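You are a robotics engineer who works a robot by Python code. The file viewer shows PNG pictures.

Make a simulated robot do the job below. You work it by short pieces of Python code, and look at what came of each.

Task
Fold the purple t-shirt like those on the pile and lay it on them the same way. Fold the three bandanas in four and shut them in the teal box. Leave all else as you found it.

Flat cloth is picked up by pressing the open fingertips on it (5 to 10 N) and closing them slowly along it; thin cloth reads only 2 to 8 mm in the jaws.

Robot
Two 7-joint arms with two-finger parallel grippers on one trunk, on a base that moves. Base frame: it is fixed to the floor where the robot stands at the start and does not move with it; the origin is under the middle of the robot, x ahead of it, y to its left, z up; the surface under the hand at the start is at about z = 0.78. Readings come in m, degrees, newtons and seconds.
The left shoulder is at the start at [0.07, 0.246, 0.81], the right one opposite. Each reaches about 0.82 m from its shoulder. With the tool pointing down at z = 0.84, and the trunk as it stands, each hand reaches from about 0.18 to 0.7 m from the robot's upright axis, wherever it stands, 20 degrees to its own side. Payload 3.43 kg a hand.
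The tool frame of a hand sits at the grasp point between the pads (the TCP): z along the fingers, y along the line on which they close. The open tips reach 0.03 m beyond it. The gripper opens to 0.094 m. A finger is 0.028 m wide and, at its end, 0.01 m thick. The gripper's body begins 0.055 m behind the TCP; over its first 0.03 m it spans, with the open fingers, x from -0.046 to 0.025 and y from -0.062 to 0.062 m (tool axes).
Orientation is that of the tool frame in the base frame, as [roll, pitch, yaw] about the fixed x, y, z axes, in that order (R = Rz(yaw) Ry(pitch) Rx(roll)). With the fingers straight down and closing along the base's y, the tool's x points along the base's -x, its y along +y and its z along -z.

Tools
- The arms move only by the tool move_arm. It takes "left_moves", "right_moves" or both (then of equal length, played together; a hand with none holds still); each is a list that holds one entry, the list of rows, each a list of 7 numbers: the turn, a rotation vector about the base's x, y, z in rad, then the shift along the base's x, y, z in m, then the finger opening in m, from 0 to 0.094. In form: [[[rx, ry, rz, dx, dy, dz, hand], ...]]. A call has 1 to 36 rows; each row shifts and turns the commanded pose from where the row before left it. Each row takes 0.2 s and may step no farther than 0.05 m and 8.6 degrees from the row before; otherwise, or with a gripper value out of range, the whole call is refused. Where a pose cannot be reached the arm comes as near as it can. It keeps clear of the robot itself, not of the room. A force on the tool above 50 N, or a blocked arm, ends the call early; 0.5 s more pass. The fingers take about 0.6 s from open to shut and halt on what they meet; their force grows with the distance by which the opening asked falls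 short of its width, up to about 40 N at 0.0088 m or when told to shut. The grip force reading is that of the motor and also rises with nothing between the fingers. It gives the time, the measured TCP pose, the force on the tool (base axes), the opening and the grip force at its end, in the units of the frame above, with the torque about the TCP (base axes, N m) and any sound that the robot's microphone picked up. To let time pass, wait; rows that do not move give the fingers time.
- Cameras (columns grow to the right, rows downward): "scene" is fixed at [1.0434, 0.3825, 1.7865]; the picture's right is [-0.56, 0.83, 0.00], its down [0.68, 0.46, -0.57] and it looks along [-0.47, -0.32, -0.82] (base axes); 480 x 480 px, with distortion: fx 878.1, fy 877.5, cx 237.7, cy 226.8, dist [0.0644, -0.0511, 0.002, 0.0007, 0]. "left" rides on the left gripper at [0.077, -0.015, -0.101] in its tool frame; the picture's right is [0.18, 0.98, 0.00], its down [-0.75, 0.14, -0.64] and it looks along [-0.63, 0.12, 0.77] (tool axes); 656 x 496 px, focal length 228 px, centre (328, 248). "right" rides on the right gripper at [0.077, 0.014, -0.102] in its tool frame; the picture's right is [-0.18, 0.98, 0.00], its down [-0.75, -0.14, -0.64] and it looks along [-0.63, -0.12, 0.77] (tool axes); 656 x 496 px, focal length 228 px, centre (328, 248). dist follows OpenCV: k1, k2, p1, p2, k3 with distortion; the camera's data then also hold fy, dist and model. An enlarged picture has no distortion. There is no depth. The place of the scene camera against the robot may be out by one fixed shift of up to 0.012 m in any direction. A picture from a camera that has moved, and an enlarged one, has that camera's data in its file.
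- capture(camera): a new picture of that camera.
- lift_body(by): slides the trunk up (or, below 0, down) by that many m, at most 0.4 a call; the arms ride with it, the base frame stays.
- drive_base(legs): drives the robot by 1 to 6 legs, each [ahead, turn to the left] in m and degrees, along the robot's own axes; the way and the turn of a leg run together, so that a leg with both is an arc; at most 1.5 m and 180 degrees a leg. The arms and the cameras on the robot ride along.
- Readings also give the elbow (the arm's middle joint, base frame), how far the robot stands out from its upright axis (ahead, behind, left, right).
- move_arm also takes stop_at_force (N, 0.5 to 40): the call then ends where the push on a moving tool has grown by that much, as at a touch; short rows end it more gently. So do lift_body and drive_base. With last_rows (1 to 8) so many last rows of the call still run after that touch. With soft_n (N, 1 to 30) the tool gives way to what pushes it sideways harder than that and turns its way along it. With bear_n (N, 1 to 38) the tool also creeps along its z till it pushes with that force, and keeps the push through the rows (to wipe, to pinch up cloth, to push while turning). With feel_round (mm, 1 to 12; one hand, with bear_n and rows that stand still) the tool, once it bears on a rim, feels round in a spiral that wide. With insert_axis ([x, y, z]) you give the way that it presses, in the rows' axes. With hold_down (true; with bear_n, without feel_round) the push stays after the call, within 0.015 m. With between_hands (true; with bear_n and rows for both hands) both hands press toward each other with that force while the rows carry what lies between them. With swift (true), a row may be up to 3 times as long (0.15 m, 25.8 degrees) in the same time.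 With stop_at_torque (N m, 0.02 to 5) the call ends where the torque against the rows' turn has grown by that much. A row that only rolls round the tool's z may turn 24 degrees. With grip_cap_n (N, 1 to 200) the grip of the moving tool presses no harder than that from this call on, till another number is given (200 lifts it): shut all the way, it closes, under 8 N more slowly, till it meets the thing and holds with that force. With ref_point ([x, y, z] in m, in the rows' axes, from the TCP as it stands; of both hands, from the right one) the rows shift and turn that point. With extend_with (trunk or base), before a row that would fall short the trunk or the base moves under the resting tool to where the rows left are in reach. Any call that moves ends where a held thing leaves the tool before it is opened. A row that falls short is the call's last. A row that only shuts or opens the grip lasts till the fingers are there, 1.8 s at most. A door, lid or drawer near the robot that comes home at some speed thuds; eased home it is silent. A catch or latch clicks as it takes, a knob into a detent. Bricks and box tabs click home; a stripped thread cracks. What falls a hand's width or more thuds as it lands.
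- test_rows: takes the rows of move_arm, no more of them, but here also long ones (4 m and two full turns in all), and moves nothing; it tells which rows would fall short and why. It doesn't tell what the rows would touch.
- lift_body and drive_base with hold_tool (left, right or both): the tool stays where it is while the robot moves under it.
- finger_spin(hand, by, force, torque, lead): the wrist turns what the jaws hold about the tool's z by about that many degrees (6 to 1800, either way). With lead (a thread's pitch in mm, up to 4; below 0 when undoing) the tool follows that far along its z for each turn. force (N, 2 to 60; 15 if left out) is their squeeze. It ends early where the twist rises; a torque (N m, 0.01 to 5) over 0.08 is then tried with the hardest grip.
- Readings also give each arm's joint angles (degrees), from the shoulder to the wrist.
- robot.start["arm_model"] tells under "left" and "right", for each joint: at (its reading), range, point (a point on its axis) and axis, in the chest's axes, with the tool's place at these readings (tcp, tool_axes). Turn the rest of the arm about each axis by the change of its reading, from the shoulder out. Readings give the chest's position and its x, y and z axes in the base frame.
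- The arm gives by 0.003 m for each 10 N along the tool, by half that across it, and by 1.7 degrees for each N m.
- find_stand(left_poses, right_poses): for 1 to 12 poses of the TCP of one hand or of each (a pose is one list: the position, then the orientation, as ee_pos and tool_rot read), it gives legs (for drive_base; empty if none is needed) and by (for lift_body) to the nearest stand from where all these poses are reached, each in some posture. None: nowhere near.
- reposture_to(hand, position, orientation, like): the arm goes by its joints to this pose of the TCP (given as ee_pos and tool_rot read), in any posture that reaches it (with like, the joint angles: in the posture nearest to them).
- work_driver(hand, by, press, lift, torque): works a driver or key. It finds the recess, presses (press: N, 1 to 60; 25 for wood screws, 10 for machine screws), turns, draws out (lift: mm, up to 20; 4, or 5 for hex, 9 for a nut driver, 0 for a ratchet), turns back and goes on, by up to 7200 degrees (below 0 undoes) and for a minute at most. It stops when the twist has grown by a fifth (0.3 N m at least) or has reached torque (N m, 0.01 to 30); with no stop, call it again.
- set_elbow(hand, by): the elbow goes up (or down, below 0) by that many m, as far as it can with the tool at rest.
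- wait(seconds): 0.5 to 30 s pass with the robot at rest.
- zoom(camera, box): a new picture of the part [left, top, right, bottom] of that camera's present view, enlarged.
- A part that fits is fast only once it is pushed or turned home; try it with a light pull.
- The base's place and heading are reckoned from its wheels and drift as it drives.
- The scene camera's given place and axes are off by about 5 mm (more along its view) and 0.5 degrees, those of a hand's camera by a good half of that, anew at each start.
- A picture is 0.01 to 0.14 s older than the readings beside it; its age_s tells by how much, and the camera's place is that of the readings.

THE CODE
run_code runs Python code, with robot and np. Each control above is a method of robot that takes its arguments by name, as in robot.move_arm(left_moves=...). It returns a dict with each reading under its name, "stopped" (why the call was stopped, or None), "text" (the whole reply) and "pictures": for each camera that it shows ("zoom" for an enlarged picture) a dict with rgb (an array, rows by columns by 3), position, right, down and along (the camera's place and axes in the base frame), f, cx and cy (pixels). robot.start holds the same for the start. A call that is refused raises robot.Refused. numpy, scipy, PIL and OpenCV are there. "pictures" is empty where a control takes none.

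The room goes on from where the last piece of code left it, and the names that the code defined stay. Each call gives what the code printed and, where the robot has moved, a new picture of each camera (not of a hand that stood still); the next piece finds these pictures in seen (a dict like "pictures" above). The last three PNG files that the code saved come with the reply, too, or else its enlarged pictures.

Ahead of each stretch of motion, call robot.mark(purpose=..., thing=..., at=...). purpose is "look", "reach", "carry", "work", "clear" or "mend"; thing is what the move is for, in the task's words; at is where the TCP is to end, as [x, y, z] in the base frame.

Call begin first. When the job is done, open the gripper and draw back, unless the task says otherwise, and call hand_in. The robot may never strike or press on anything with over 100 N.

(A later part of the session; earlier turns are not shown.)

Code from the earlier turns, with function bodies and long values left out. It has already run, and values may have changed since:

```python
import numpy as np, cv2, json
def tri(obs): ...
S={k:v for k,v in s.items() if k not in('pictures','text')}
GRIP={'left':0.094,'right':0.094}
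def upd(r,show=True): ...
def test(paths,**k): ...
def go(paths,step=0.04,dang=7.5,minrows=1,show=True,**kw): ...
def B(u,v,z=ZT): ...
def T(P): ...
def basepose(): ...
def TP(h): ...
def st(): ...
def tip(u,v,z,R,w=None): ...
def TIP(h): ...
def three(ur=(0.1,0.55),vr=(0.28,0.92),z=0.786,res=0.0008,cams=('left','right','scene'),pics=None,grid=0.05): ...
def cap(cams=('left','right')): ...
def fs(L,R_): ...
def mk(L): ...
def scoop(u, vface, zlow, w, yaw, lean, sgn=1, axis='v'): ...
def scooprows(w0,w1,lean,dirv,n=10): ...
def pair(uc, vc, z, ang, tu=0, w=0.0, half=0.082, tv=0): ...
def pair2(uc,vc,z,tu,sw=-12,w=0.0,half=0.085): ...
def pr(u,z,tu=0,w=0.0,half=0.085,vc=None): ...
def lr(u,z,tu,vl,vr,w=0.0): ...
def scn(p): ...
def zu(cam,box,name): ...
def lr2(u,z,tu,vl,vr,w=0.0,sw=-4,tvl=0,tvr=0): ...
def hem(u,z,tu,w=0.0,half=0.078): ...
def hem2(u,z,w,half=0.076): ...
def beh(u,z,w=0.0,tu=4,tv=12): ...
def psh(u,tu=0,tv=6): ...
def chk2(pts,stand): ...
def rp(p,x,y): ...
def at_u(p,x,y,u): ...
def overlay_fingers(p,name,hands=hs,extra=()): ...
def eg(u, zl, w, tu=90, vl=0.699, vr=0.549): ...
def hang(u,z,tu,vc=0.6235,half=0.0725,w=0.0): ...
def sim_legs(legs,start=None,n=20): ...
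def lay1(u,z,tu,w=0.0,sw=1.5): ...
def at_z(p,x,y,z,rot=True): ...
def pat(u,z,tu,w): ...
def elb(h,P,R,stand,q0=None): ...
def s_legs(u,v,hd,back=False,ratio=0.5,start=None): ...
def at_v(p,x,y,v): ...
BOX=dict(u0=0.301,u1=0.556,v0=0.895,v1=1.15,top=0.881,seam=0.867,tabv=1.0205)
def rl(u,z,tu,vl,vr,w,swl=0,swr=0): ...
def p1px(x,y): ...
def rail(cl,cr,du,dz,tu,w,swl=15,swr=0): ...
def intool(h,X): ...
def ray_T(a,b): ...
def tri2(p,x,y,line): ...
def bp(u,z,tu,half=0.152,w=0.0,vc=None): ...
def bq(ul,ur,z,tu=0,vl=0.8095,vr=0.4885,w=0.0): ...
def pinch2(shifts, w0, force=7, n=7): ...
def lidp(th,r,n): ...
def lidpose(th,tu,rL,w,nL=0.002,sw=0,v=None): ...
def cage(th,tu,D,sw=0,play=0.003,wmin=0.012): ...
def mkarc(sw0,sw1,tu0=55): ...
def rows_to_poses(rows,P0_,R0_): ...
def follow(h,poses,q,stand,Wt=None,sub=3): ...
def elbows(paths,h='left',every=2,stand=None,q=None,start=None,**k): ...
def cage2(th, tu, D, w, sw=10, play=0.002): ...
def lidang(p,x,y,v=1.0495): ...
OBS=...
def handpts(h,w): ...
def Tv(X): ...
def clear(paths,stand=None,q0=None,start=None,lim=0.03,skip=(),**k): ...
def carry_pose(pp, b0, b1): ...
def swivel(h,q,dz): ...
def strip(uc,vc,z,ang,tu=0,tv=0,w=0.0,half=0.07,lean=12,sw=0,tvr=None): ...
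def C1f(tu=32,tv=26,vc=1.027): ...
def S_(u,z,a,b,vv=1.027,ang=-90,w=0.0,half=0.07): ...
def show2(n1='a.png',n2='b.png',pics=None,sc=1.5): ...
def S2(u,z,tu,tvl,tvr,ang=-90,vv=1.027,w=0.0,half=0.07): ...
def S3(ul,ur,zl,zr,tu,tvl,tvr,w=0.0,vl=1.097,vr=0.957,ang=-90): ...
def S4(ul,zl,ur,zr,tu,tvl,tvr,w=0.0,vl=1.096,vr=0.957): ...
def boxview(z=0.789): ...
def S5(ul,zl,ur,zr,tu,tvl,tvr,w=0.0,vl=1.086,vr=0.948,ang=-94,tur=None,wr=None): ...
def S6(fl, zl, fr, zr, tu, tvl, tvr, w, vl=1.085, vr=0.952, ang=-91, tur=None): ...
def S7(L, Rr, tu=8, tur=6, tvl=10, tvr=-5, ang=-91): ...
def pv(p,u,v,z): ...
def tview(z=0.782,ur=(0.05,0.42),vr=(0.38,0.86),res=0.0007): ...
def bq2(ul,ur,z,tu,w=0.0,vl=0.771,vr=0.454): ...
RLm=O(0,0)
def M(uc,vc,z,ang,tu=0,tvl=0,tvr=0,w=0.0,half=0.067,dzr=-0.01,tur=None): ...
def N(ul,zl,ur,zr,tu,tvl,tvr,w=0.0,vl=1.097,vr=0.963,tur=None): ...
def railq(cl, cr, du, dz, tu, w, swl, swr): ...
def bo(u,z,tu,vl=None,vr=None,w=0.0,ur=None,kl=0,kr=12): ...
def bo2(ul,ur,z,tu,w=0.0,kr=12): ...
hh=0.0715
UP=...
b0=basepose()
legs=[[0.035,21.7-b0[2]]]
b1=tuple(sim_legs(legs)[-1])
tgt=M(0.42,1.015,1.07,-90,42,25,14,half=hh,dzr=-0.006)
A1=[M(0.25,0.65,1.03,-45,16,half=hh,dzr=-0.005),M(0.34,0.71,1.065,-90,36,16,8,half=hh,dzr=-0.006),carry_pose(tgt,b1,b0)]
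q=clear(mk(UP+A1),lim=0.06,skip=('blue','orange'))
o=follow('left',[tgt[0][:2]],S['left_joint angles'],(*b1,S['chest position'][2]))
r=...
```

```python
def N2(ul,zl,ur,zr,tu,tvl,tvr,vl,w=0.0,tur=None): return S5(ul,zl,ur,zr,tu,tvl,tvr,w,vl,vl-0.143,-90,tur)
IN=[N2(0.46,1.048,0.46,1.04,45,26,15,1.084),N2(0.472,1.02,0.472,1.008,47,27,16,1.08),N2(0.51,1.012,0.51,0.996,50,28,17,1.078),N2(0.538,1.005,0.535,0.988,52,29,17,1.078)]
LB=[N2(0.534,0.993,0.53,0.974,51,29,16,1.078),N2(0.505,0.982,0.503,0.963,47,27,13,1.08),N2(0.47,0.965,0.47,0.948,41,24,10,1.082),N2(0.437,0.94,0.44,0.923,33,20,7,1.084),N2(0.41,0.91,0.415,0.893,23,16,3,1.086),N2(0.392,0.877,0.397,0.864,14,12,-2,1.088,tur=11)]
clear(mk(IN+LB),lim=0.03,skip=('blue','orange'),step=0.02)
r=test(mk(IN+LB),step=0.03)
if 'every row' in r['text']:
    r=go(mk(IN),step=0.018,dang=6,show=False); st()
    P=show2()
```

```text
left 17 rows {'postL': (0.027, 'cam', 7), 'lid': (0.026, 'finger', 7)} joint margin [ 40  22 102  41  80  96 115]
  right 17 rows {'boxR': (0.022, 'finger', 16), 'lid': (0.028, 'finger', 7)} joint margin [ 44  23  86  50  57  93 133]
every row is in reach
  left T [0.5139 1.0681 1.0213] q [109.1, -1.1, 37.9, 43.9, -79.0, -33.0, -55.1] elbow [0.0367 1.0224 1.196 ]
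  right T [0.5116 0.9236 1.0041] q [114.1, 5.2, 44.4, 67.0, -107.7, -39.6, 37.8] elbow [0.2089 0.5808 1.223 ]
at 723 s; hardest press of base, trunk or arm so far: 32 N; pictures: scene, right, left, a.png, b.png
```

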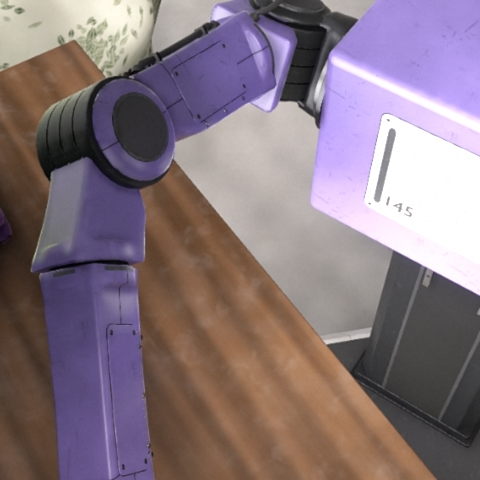

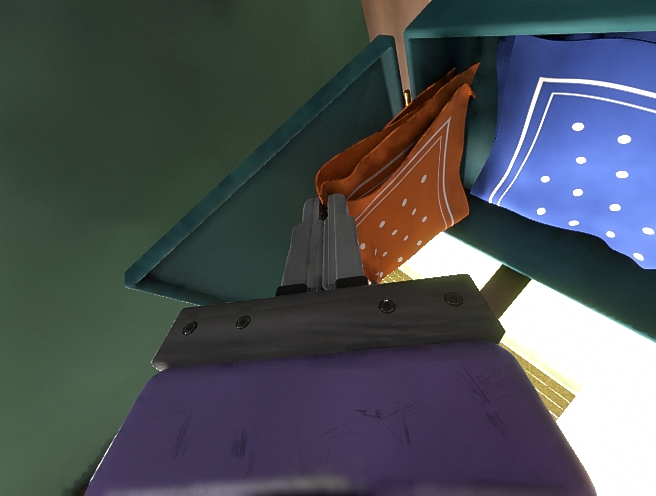

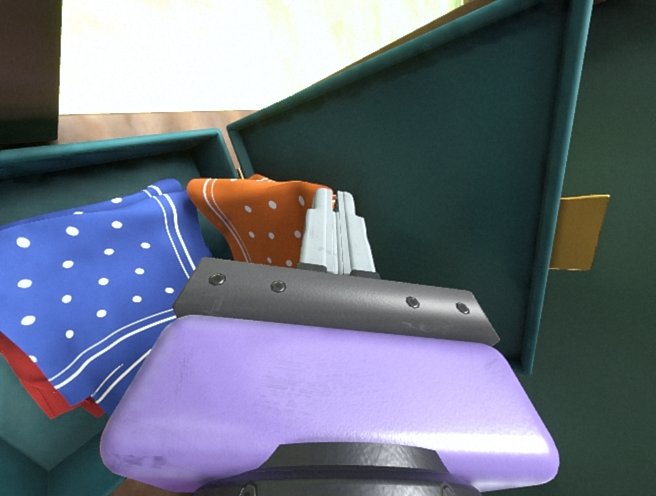

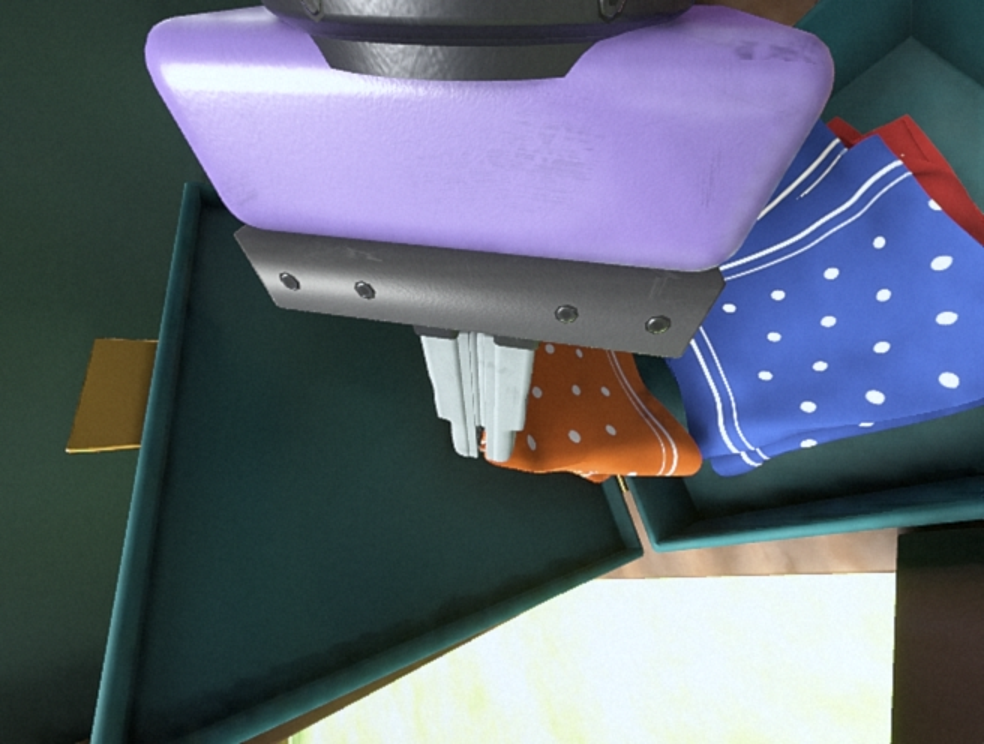

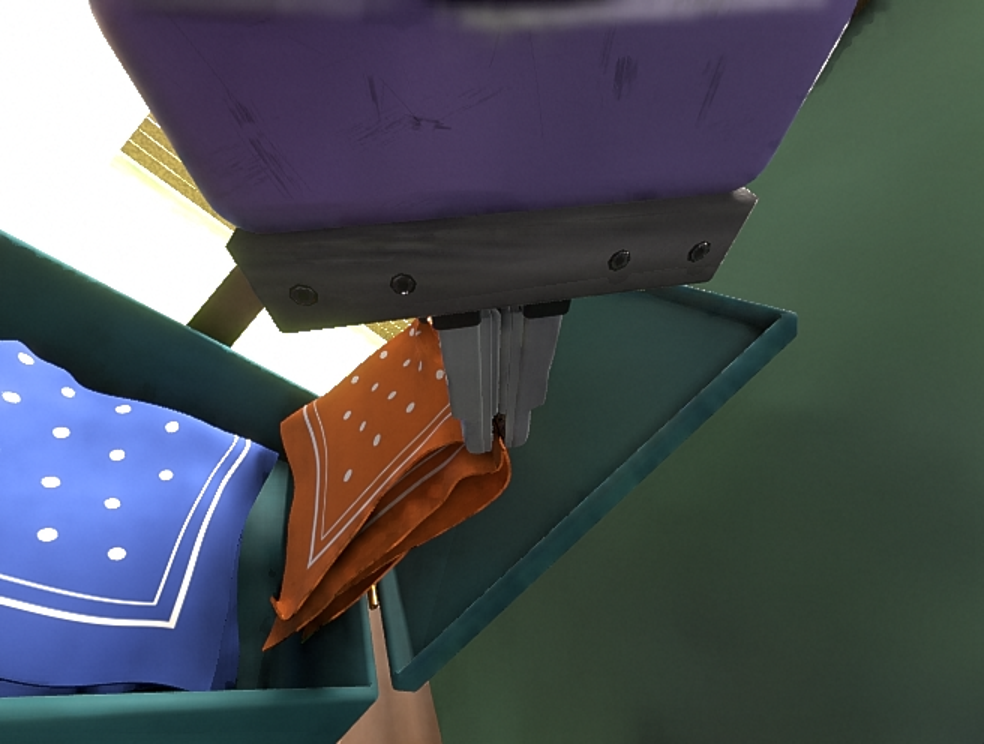

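```python
z2=zu('left',(340,270,480,376),'a.png')
X,e=tri([rp(P['left'],700/1.5,462/1.5),rp(P['right'],281/1.5,423/1.5)]); print('near tube end',T(X),e)
for z in (0.85,0.87,0.89,0.91): print(z,np.round(at_z(P['left'],600/1.5,481/1.5,z),3),np.round(at_z(P['right'],263/1.5,650/1.5,z-0.03),3))
print(TIP('left'),TIP('right'))
```

```text
near tube end [0.5152 1.112  0.8492] [0.005212906040161146, 0.005212906040161079]
0.85 [0.599 1.109 0.85 ] [0.538 0.953 0.82 ]
0.87 [0.586 1.109 0.87 ] [0.527 0.939 0.84 ]
0.89 [0.572 1.109 0.89 ] [0.516 0.926 0.86 ]
0.91 [0.558 1.109 0.91 ] [0.506 0.912 0.88 ]
[0.5375 1.0771 1.0051] [0.5348 0.9349 0.9887]
at 726 s; hardest press of base, trunk or arm so far: 32 N; pictures: a.png
```

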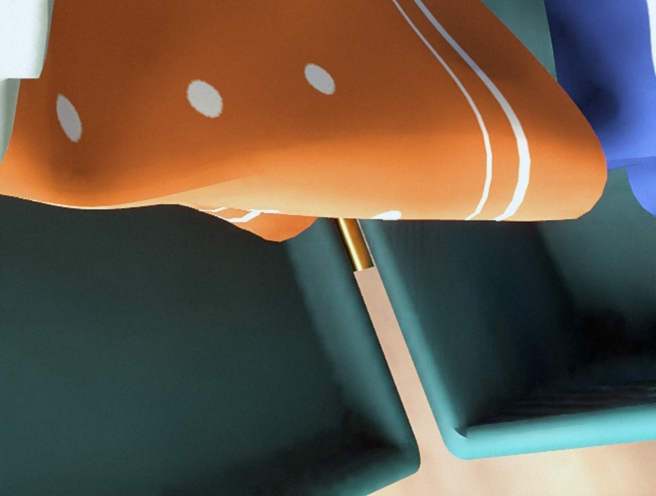

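```python
LB=[N2(0.515,1.003,0.516,0.976,49,28,15,1.078),N2(0.49,0.992,0.495,0.964,45,26,13,1.079),N2(0.46,0.974,0.466,0.948,39,23,10,1.081),N2(0.425,0.947,0.435,0.922,31,19,7,1.084),N2(0.397,0.914,0.41,0.893,21,15,3,1.087),N2(0.378,0.882,0.391,0.865,12,12,-2,1.089,tur=10)]
clear(mk(LB),lim=0.03,skip=('blue','orange'),step=0.02)
r=test(mk(LB),step=0.03)
if 'every row' in r['text']:
    r=go(mk(LB),step=0.016,dang=5,show=False); st()
    P=boxview(0.825)
```

```text
left 10 rows {} joint margin [ 51  24 104  50  85  95 116]
  right 10 rows {'boxR': (0.023, 'finger', 9)} joint margin [ 55  23  86  50  61  92 137]
every row is in reach
  left T [0.3719 1.0829 0.9109] q [109.1, 10.3, 44.0, 58.0, -45.7, -69.1, -55.9] elbow [0.0151 1.0741 1.199 ]
  right T [0.3858 0.9403 0.8943] q [99.9, 0.0, 60.6, 52.7, -49.4, -71.7, -0.6] elbow [0.2105 0.6148 1.16  ]
at 729 s; hardest press of base, trunk or arm so far: 32 N; pictures: scene, right, left, o1.png, o2.png, o3.png
```

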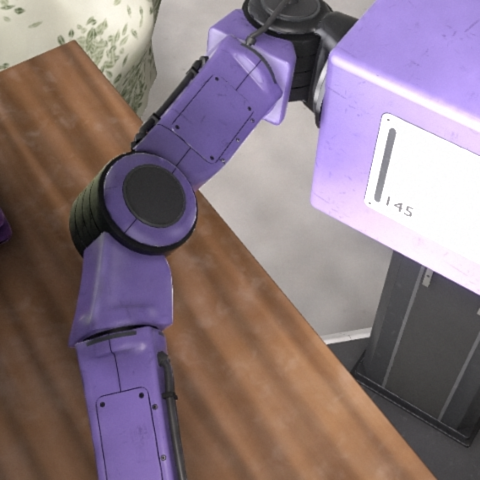

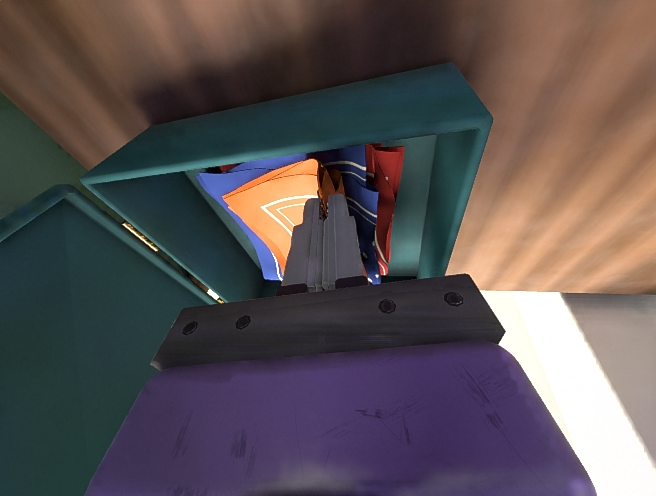

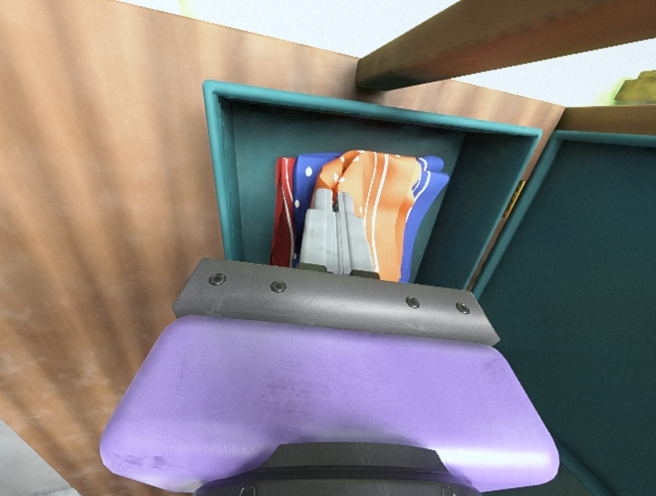

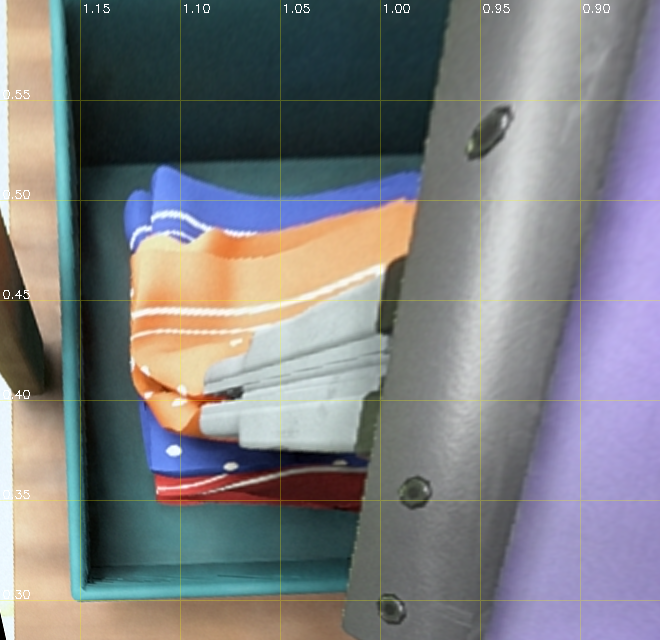

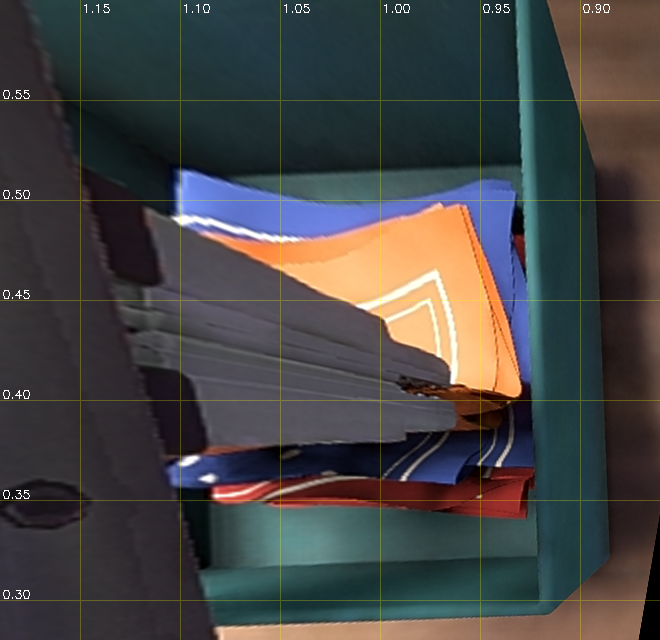

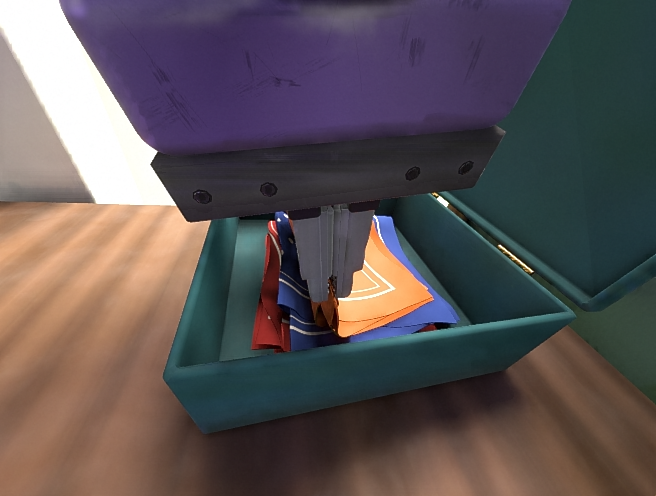

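```python
z1=zu('left',(200,235,400,386),'a.png'); z2=zu('right',(290,235,480,379),'b.png')
print(TIP('left'),TIP('right'),T(z1['position']),T(z2['position']))
```

```text
[0.3782 1.089  0.8822] [0.3907 0.9455 0.8652] [0.3375 1.1387 1.022 ] [0.3569 0.8472 0.9769]
at 729 s; hardest press of base, trunk or arm so far: 32 N; pictures: a.png, b.png
```

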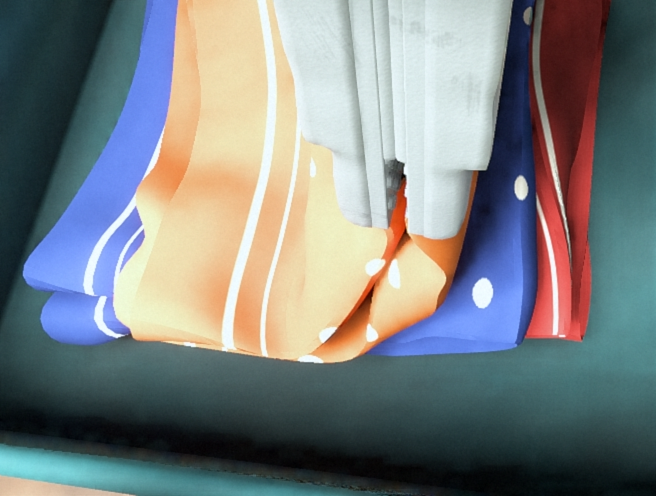

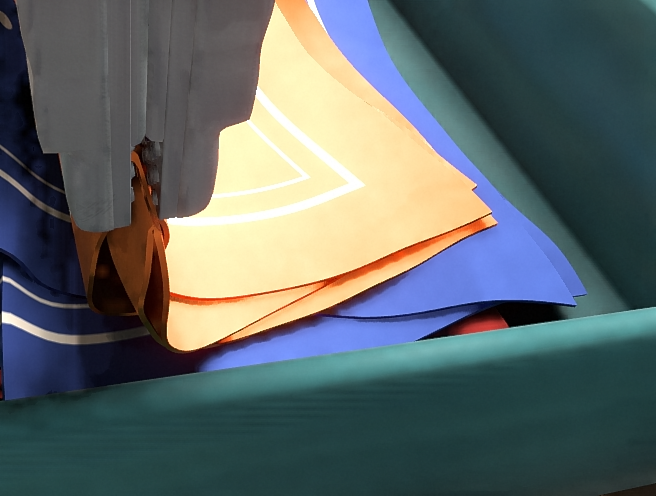

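```python
UB=[N2(0.40,0.935,0.405,0.92,24,17,5,1.085),N2(0.445,0.992,0.447,0.978,38,23,11,1.08),N2(0.495,1.004,0.495,0.99,48,27,16,1.077),N2(0.545,0.998,0.54,0.982,54,29,17,1.076)]
LB=[N2(0.54,0.985,0.535,0.966,53,29,16,1.076),N2(0.515,0.97,0.515,0.948,49,27,14,1.077),N2(0.488,0.953,0.49,0.931,44,25,12,1.079),N2(0.458,0.935,0.462,0.913,37,22,9,1.082),N2(0.428,0.912,0.435,0.891,29,18,6,1.085),N2(0.402,0.884,0.411,0.866,19,14,1,1.088),N2(0.385,0.86,0.394,0.844,11,11,-3,1.089,tur=9)]
clear(mk(UB+LB),lim=0.03,skip=('blue','orange'),step=0.02)
r=test(mk(UB+LB),step=0.03)
if 'every row' in r['text']:
    robot.mark(purpose='mend',thing='orange bandana',at=[float(x) for x in UB[-1][0][0]])
    r=go(mk(UB),step=0.022,dang=6,show=False); st()
    P=show2()
```

```text
left 21 rows {'postL': (0.026, 'cam', 10), 'lid': (0.018, 'finger', 10)} joint margin [ 48  21 101  39  80  93 114]
  right 21 rows {'boxR': (0.018, 'finger', 20), 'lid': (0.022, 'finger', 10)} joint margin [ 50  21  87  45  53  92 130]
every row is in reach
  left T [0.5211 1.0671 1.0139] q [107.3, -1.9, 37.1, 41.8, -81.6, -30.0, -54.1] elbow [0.04   1.0194 1.187 ]
  right T [0.5162 0.9223 0.9957] q [113.5, 4.0, 42.5, 66.6, -112.0, -39.5, 42.5] elbow [0.208  0.5858 1.219 ]
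at 733 s; hardest press of base, trunk or arm so far: 32 N; pictures: scene, right, left, a.png, b.png
```

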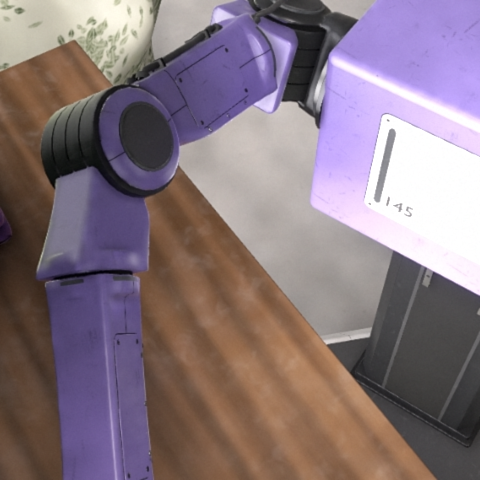

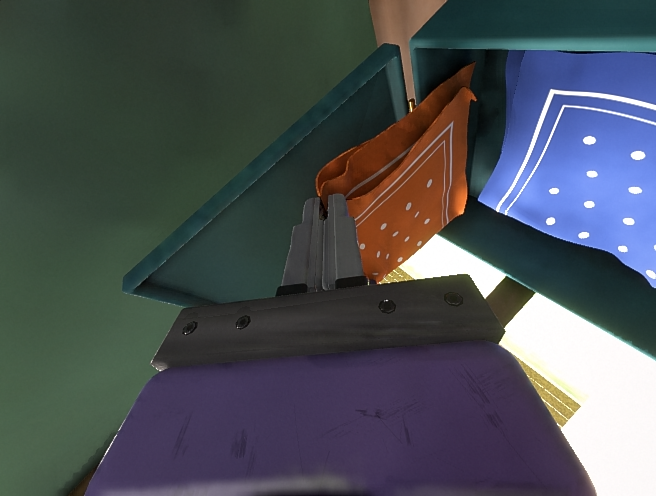

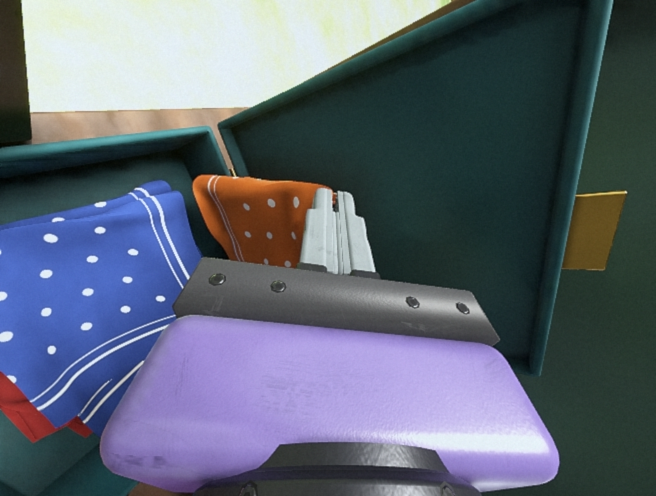

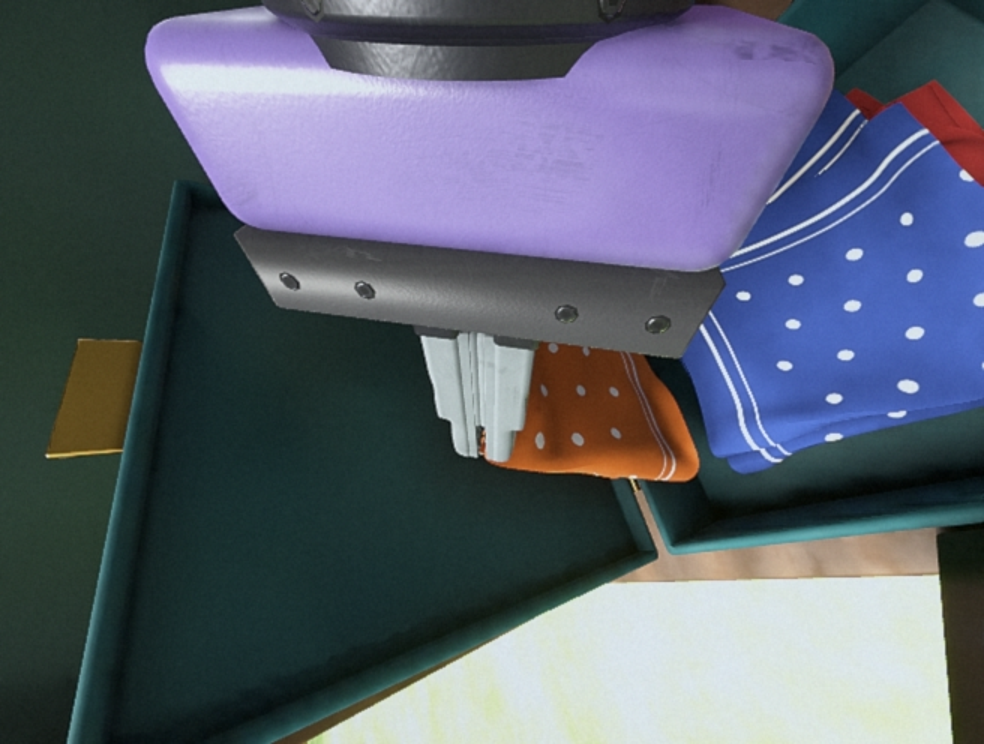

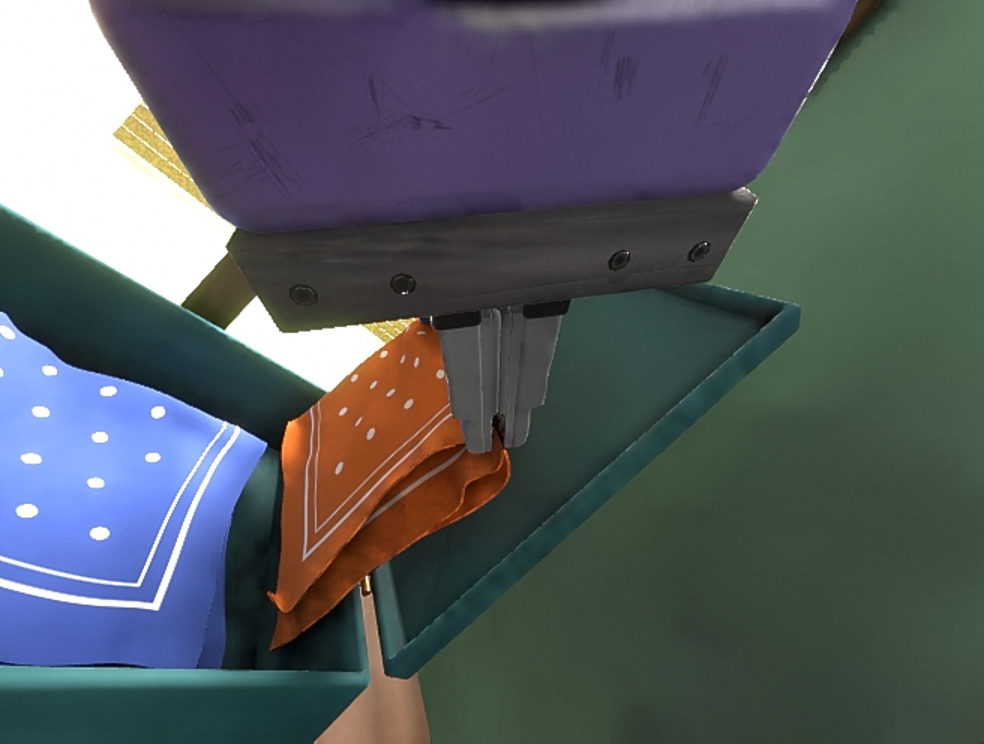

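```python
robot.mark(purpose='carry',thing='orange bandana',at=[float(x) for x in LB[-1][0][0]])
r=go(mk(LB[:-1]),step=0.016,dang=5,show=False); st()
P=boxview(0.825)
z2=zu('right',(250,225,480,399),'o3.png')
```

```text
left T [0.3919 1.0811 0.9115] q [109.5, 9.8, 42.8, 59.4, -52.8, -60.3, -55.1] elbow [0.0162 1.0713 1.2   ]
  right T [0.4008 0.938  0.8946] q [103.3, 2.2, 56.2, 60.7, -60.9, -60.5, 4.0] elbow [0.213  0.6029 1.175 ]
at 736 s; hardest press of base, trunk or arm so far: 32 N; pictures: scene, right, left, o1.png, o2.png, o3.png
```

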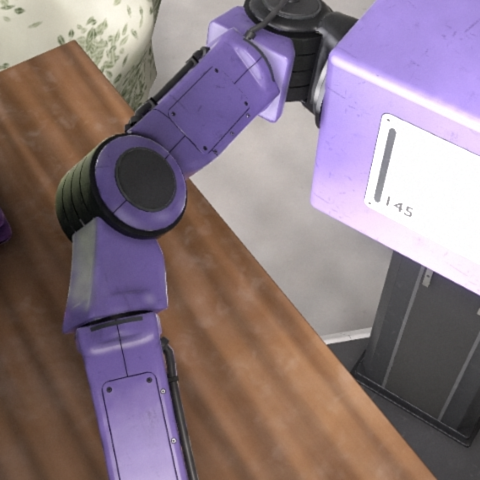

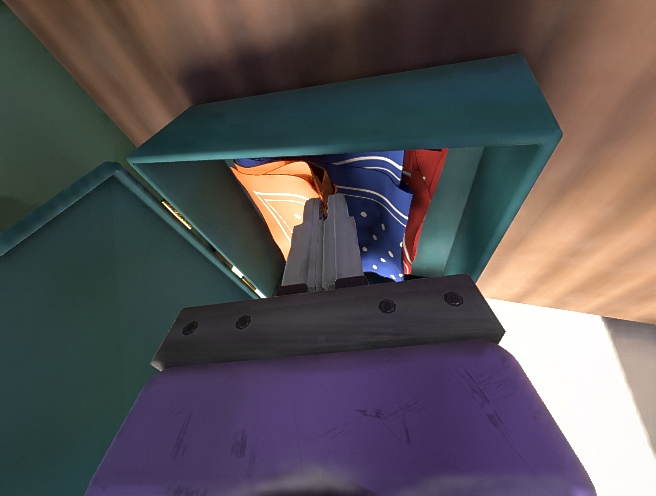

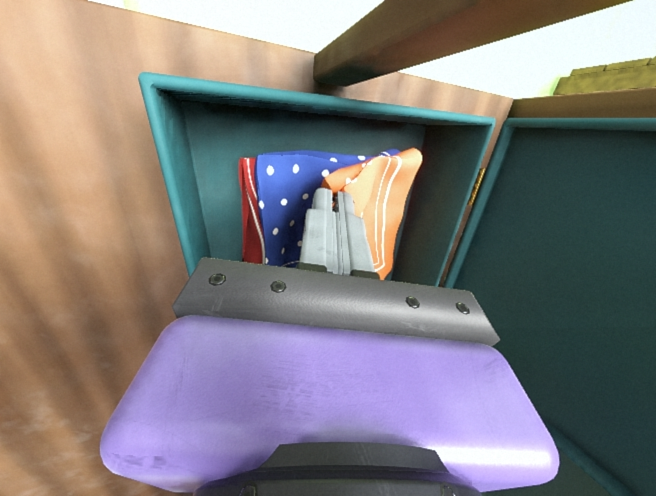

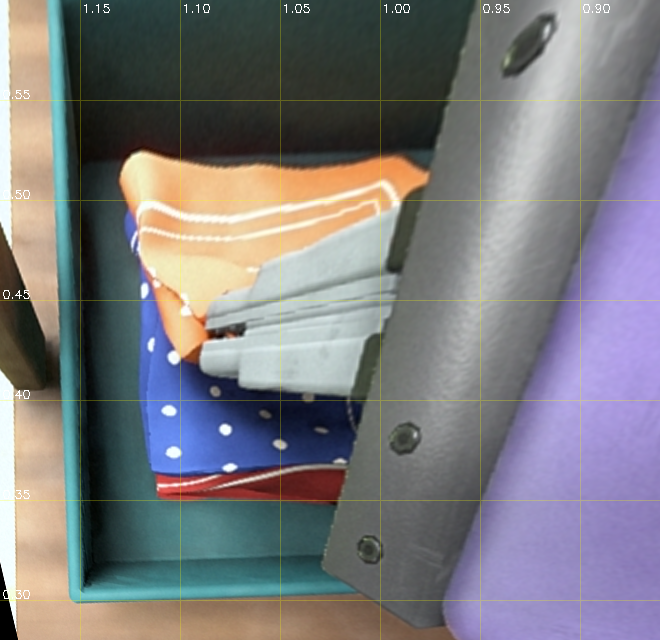

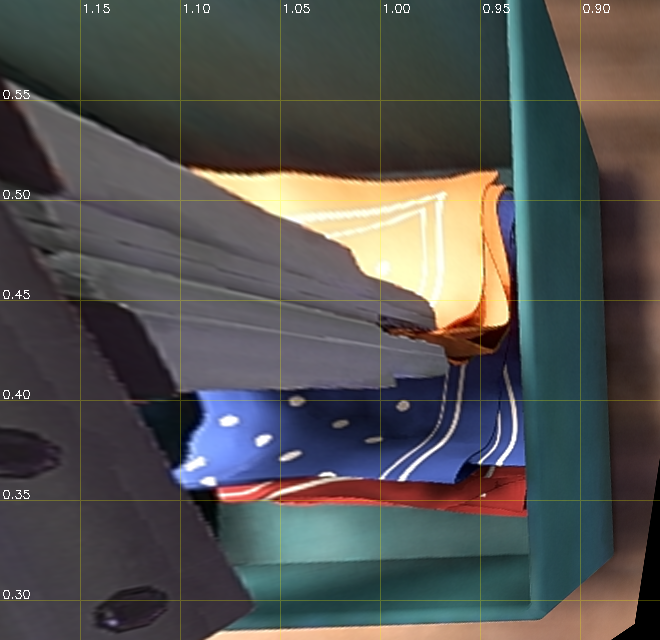

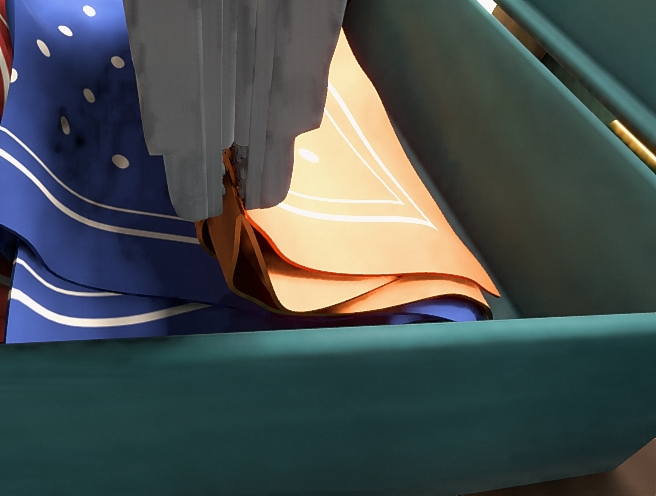

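```python
st()
```

```text
  left T [0.3919 1.0811 0.9115] q [109.5, 9.8, 42.8, 59.4, -52.8, -60.3, -55.1] elbow [0.0162 1.0713 1.2   ]
  right T [0.4008 0.938  0.8946] q [103.3, 2.2, 56.2, 60.7, -60.9, -60.5, 4.0] elbow [0.213  0.6029 1.175 ]
at 736 s; hardest press of base, trunk or arm so far: 32 N; pictures: none, as the robot has not moved
```

```python
print(TP('left'),TP('right'),GRIP)
print(OBS); print(BOX)
P=show2()
```

```text
[0.3919 1.0811 0.9115] [0.4008 0.938  0.8946] {'left': 0.0, 'right': 0.0}
{'pillar': ((-0.03, 0.16), (1.222, 1.45), (0, 2.2)), 'wall': ((-0.1, 0.0), (1.29, 1.5), (0, 2.2)), 'postL': ((0.43, 0.475), (1.165, 1.205), (0.78, 1.42)), 'postR': ((0.425, 0.47), (-0.015, 0.02), (0.78, 1.42)), 'rail': ((0.425, 0.47), (0, 1.2), (1.35, 1.39)), 'blue': ((0.41, 0.47), (0.42, 0.785), (1.185, 1.39)), 'orange': ((0.41, 0.47), (0.04, 0.395), (1.185, 1.39)), 'boxF': ((0.308, 0.317), (0.9, 1.157), (0.78, 0.868)), 'boxR': ((0.308, 0.567), (0.898, 0.907), (0.78, 0.868)), 'boxL': ((0.308, 0.567), (1.148, 1.157), (0.78, 0.868)), 'boxB': ((0.557, 0.567), (0.9, 1.157), (0.78, 0.868)), 'lid': ((0.568, 0.66), (0.9, 1.157), (0.868, 1.14)), 'pile': ((0.25, 0.51), (0.105, 0.315), (0.78, 0.855)), 'back': ((0.7, 0.8), (0, 1.2), (0.78, 1.8))}
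{'u0': 0.301, 'u1': 0.556, 'v0': 0.895, 'v1': 1.15, 'top': 0.881, 'seam': 0.867, 'tabv': 1.023}
at 736 s; hardest press of base, trunk or arm so far: 32 N; pictures: a.png, b.png
```

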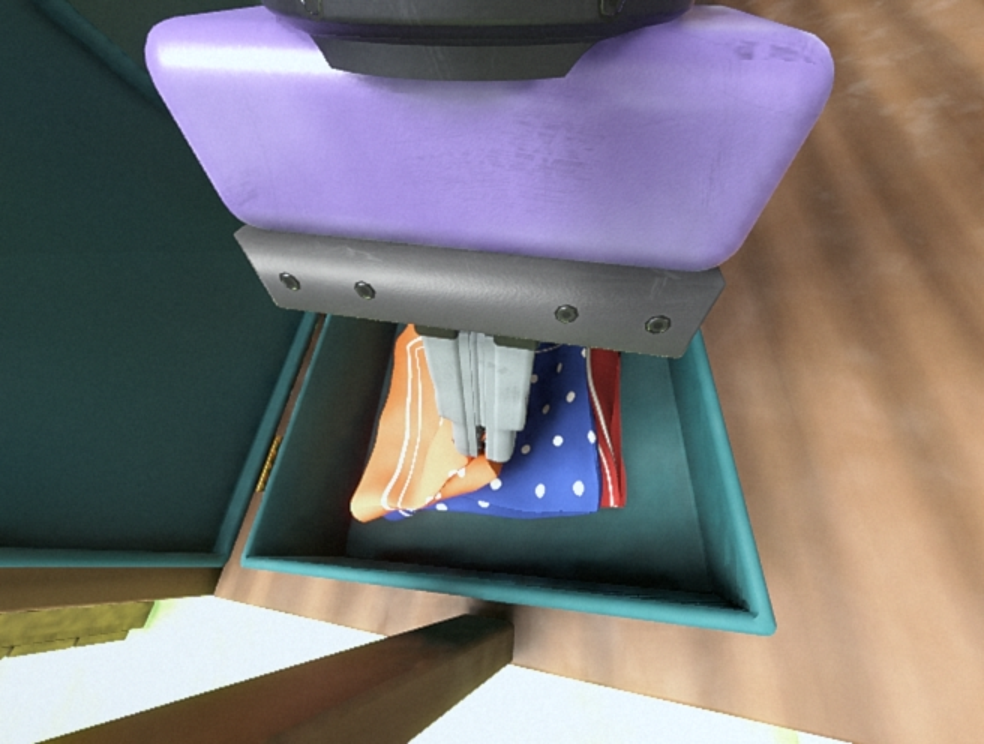

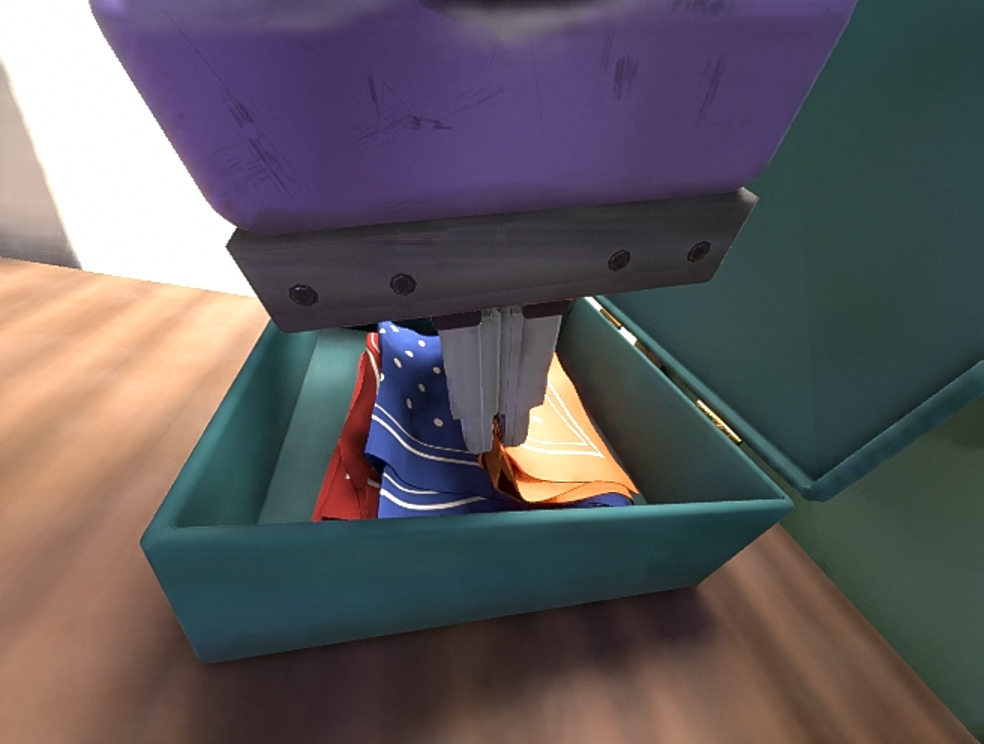

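```python
robot.mark(purpose='carry',thing='orange bandana',at=[float(x) for x in B(0.372,1.085,0.878)])
L=[N2(0.385,0.86,0.394,0.846,11,11,-3,1.089,tur=9),N2(0.376,0.853,0.384,0.840,8,10,-3,1.089,tur=6)]
p=mk(L)
clear(p,skip=('blue','orange'))
test(p,step=0.015)
r=go(p,step=0.015)
P=show2()
```

```text
left 2 rows {} joint margin [ 64  31 101  47 117  90 113]
  right 2 rows {'boxR': (0.018, 'finger', 1)} joint margin [ 71  21  85  45 111  90 169]
every row is in reach
t 737.4 stopped: None
  left [1.0438, 0.4378, 0.8821] [172.3, -10.1, 68.2] F [-0.5, -0.8, 0.6] w 0.0024 g 35.2
  right [0.9996, 0.3017, 0.8695] [-174.0, 9.0, -110.3] F [-0.3, -0.3, -1.4] w 0.0035 g 40.2
  | left joints allow a turn about the tool's z of: [120.0, -260.0]
  | right joints allow a turn about the tool's z of: [190.0, -170.0]
  | hardest press of base, trunk or arm so far: 32 N
  | stops so far: 1
at 737 s; hardest press of base, trunk or arm so far: 32 N; pictures: scene, right, left, a.png, b.png
```

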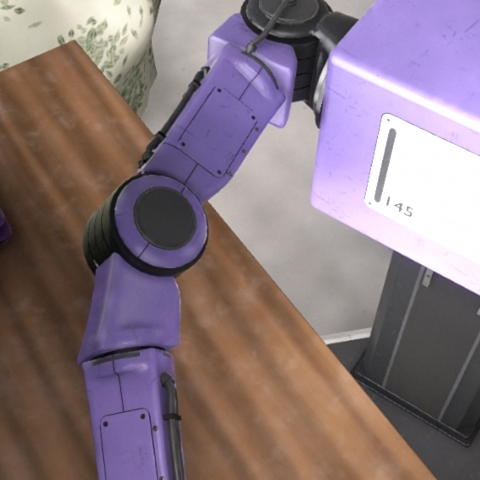

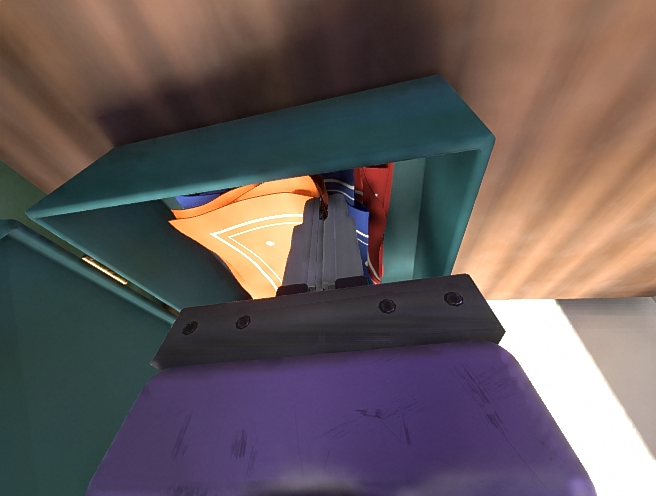

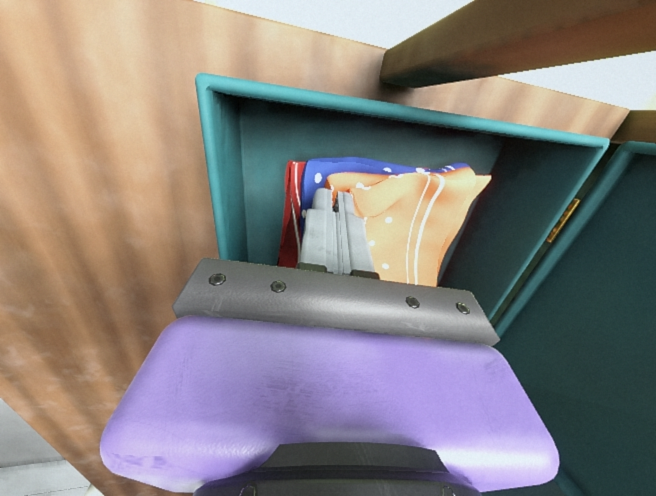

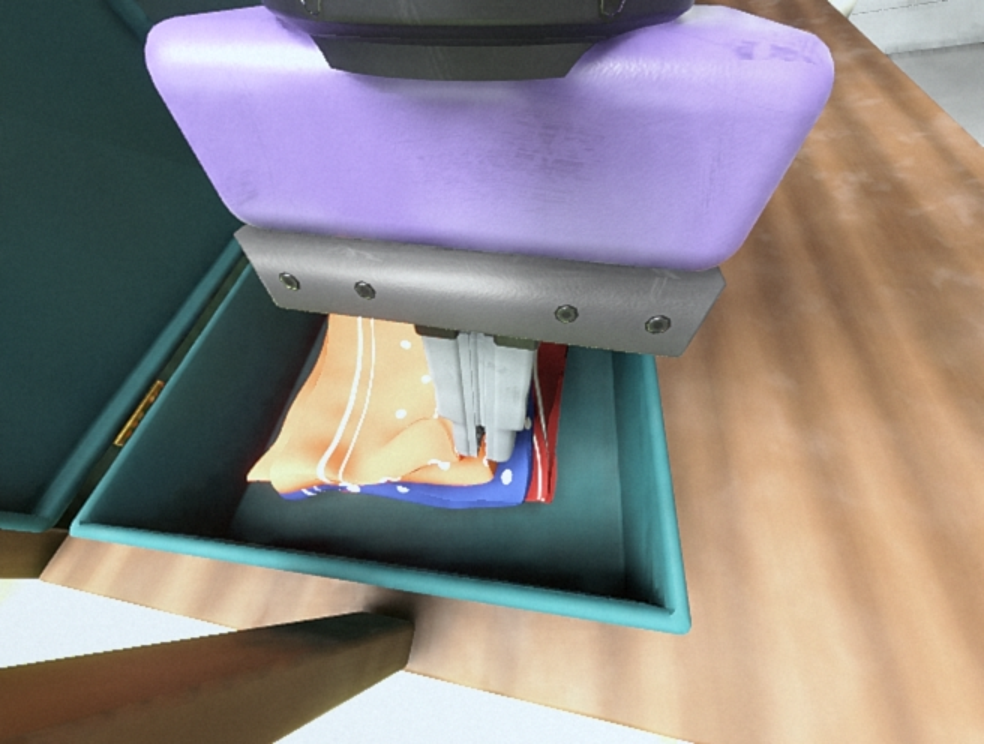

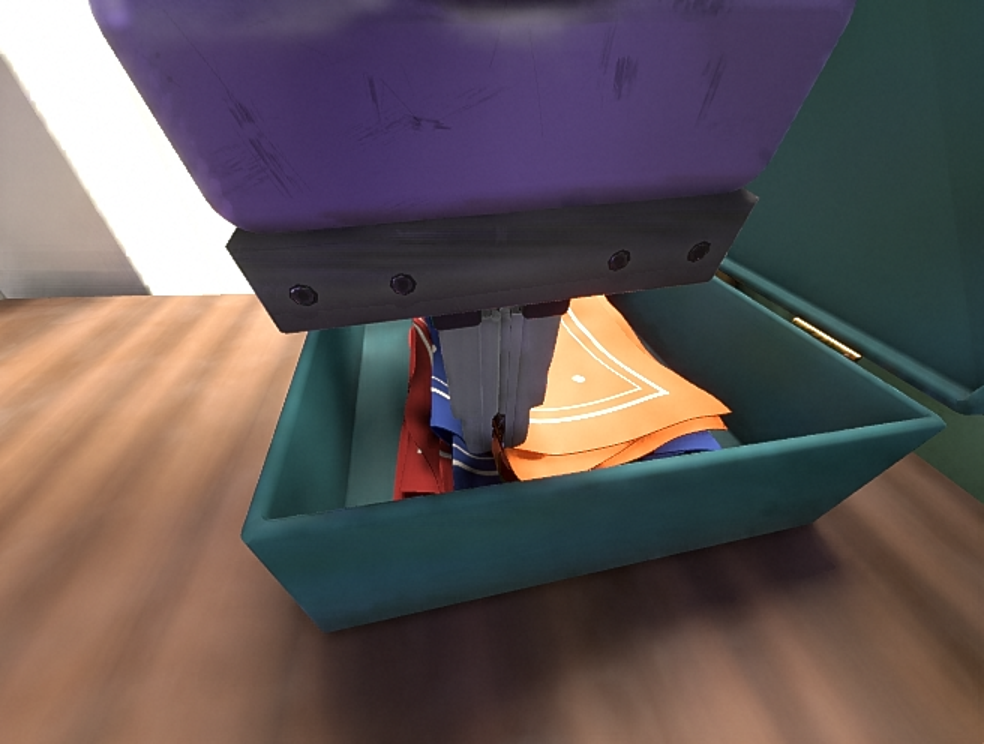

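```python
zu('left',(150,190,400,360),'a.png'); zu('right',(250,180,510,350),'b.png')
P=cap()
def up(p,x,y,sc=1.5): return 655-x/sc,495-y/sc
for z in (0.82,0.83,0.84,0.85):
    print(z,at_z(P['left'],*up(0,248,479),z).round(3),at_z(P['right'],*up(0,731,412),z).round(3))
```

```text
0.82 [0.246 0.954 0.82 ] [0.247 1.061 0.82 ]
0.83 [0.252 0.965 0.83 ] [0.255 1.045 0.83 ]
0.84 [0.258 0.976 0.84 ] [0.263 1.03  0.84 ]
0.85 [0.263 0.987 0.85 ] [0.271 1.014 0.85 ]
at 737 s; hardest press of base, trunk or arm so far: 32 N; pictures: a.png, b.png
```

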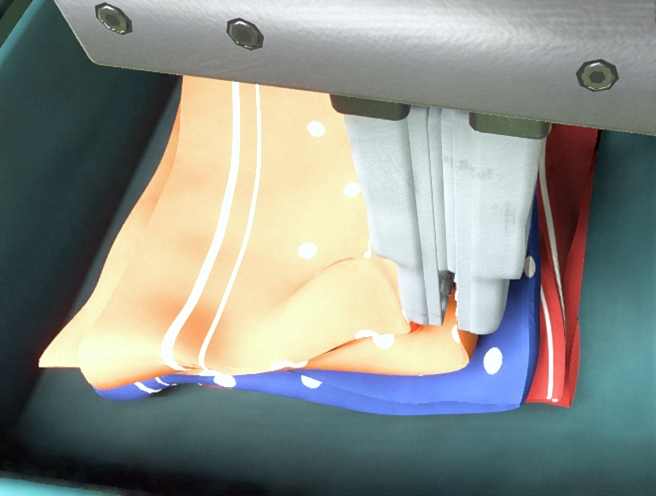

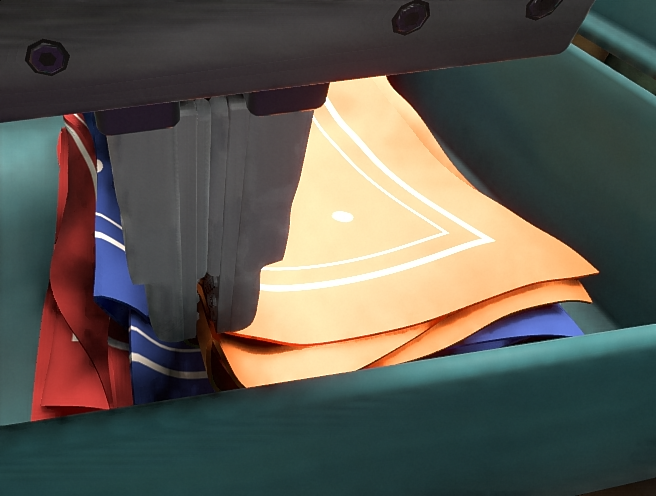

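```python
L1=[N2(0.372,0.852,0.380,0.840,7,10,-3,1.089,tur=5),N2(0.371,0.852,0.379,0.840,7,10,-3,1.089,w=0.016,tur=5)]
L2=[N2(0.353,0.852,0.355,0.841,2,10,-3,1.089,w=0.016,tur=1),N2(0.353,0.872,0.355,0.866,5,12,-1,1.089,w=0.016,tur=4),N2(0.37,0.92,0.37,0.92,22,19,8,1.091,w=0.045)]
p=mk(L1+L2)
clear(p,skip=('blue','orange'),step=0.012); elbows(p,step=0.012); test(p,step=0.02)
```

```text
left 9 rows {'boxF': (0.015, 'finger', 2)} joint margin [ 49  31 102  49 103  84 114]
  right 9 rows {'boxF': (0.014, 'finger', 2), 'boxR': (0.018, 'finger', 0)} joint margin [ 55  21  85  47  95  88 155]
left elbow v max 1.082 at [-0.008  1.082  1.24 ] u max 0.025 | j5 -61.0 -38.0 j2 8.0 j4 76.0 j7 -58.0 -46.0 end [-0.013  1.082  1.25 ]
every row is in reach
at 737 s; hardest press of base, trunk or arm so far: 32 N; pictures: scene
```

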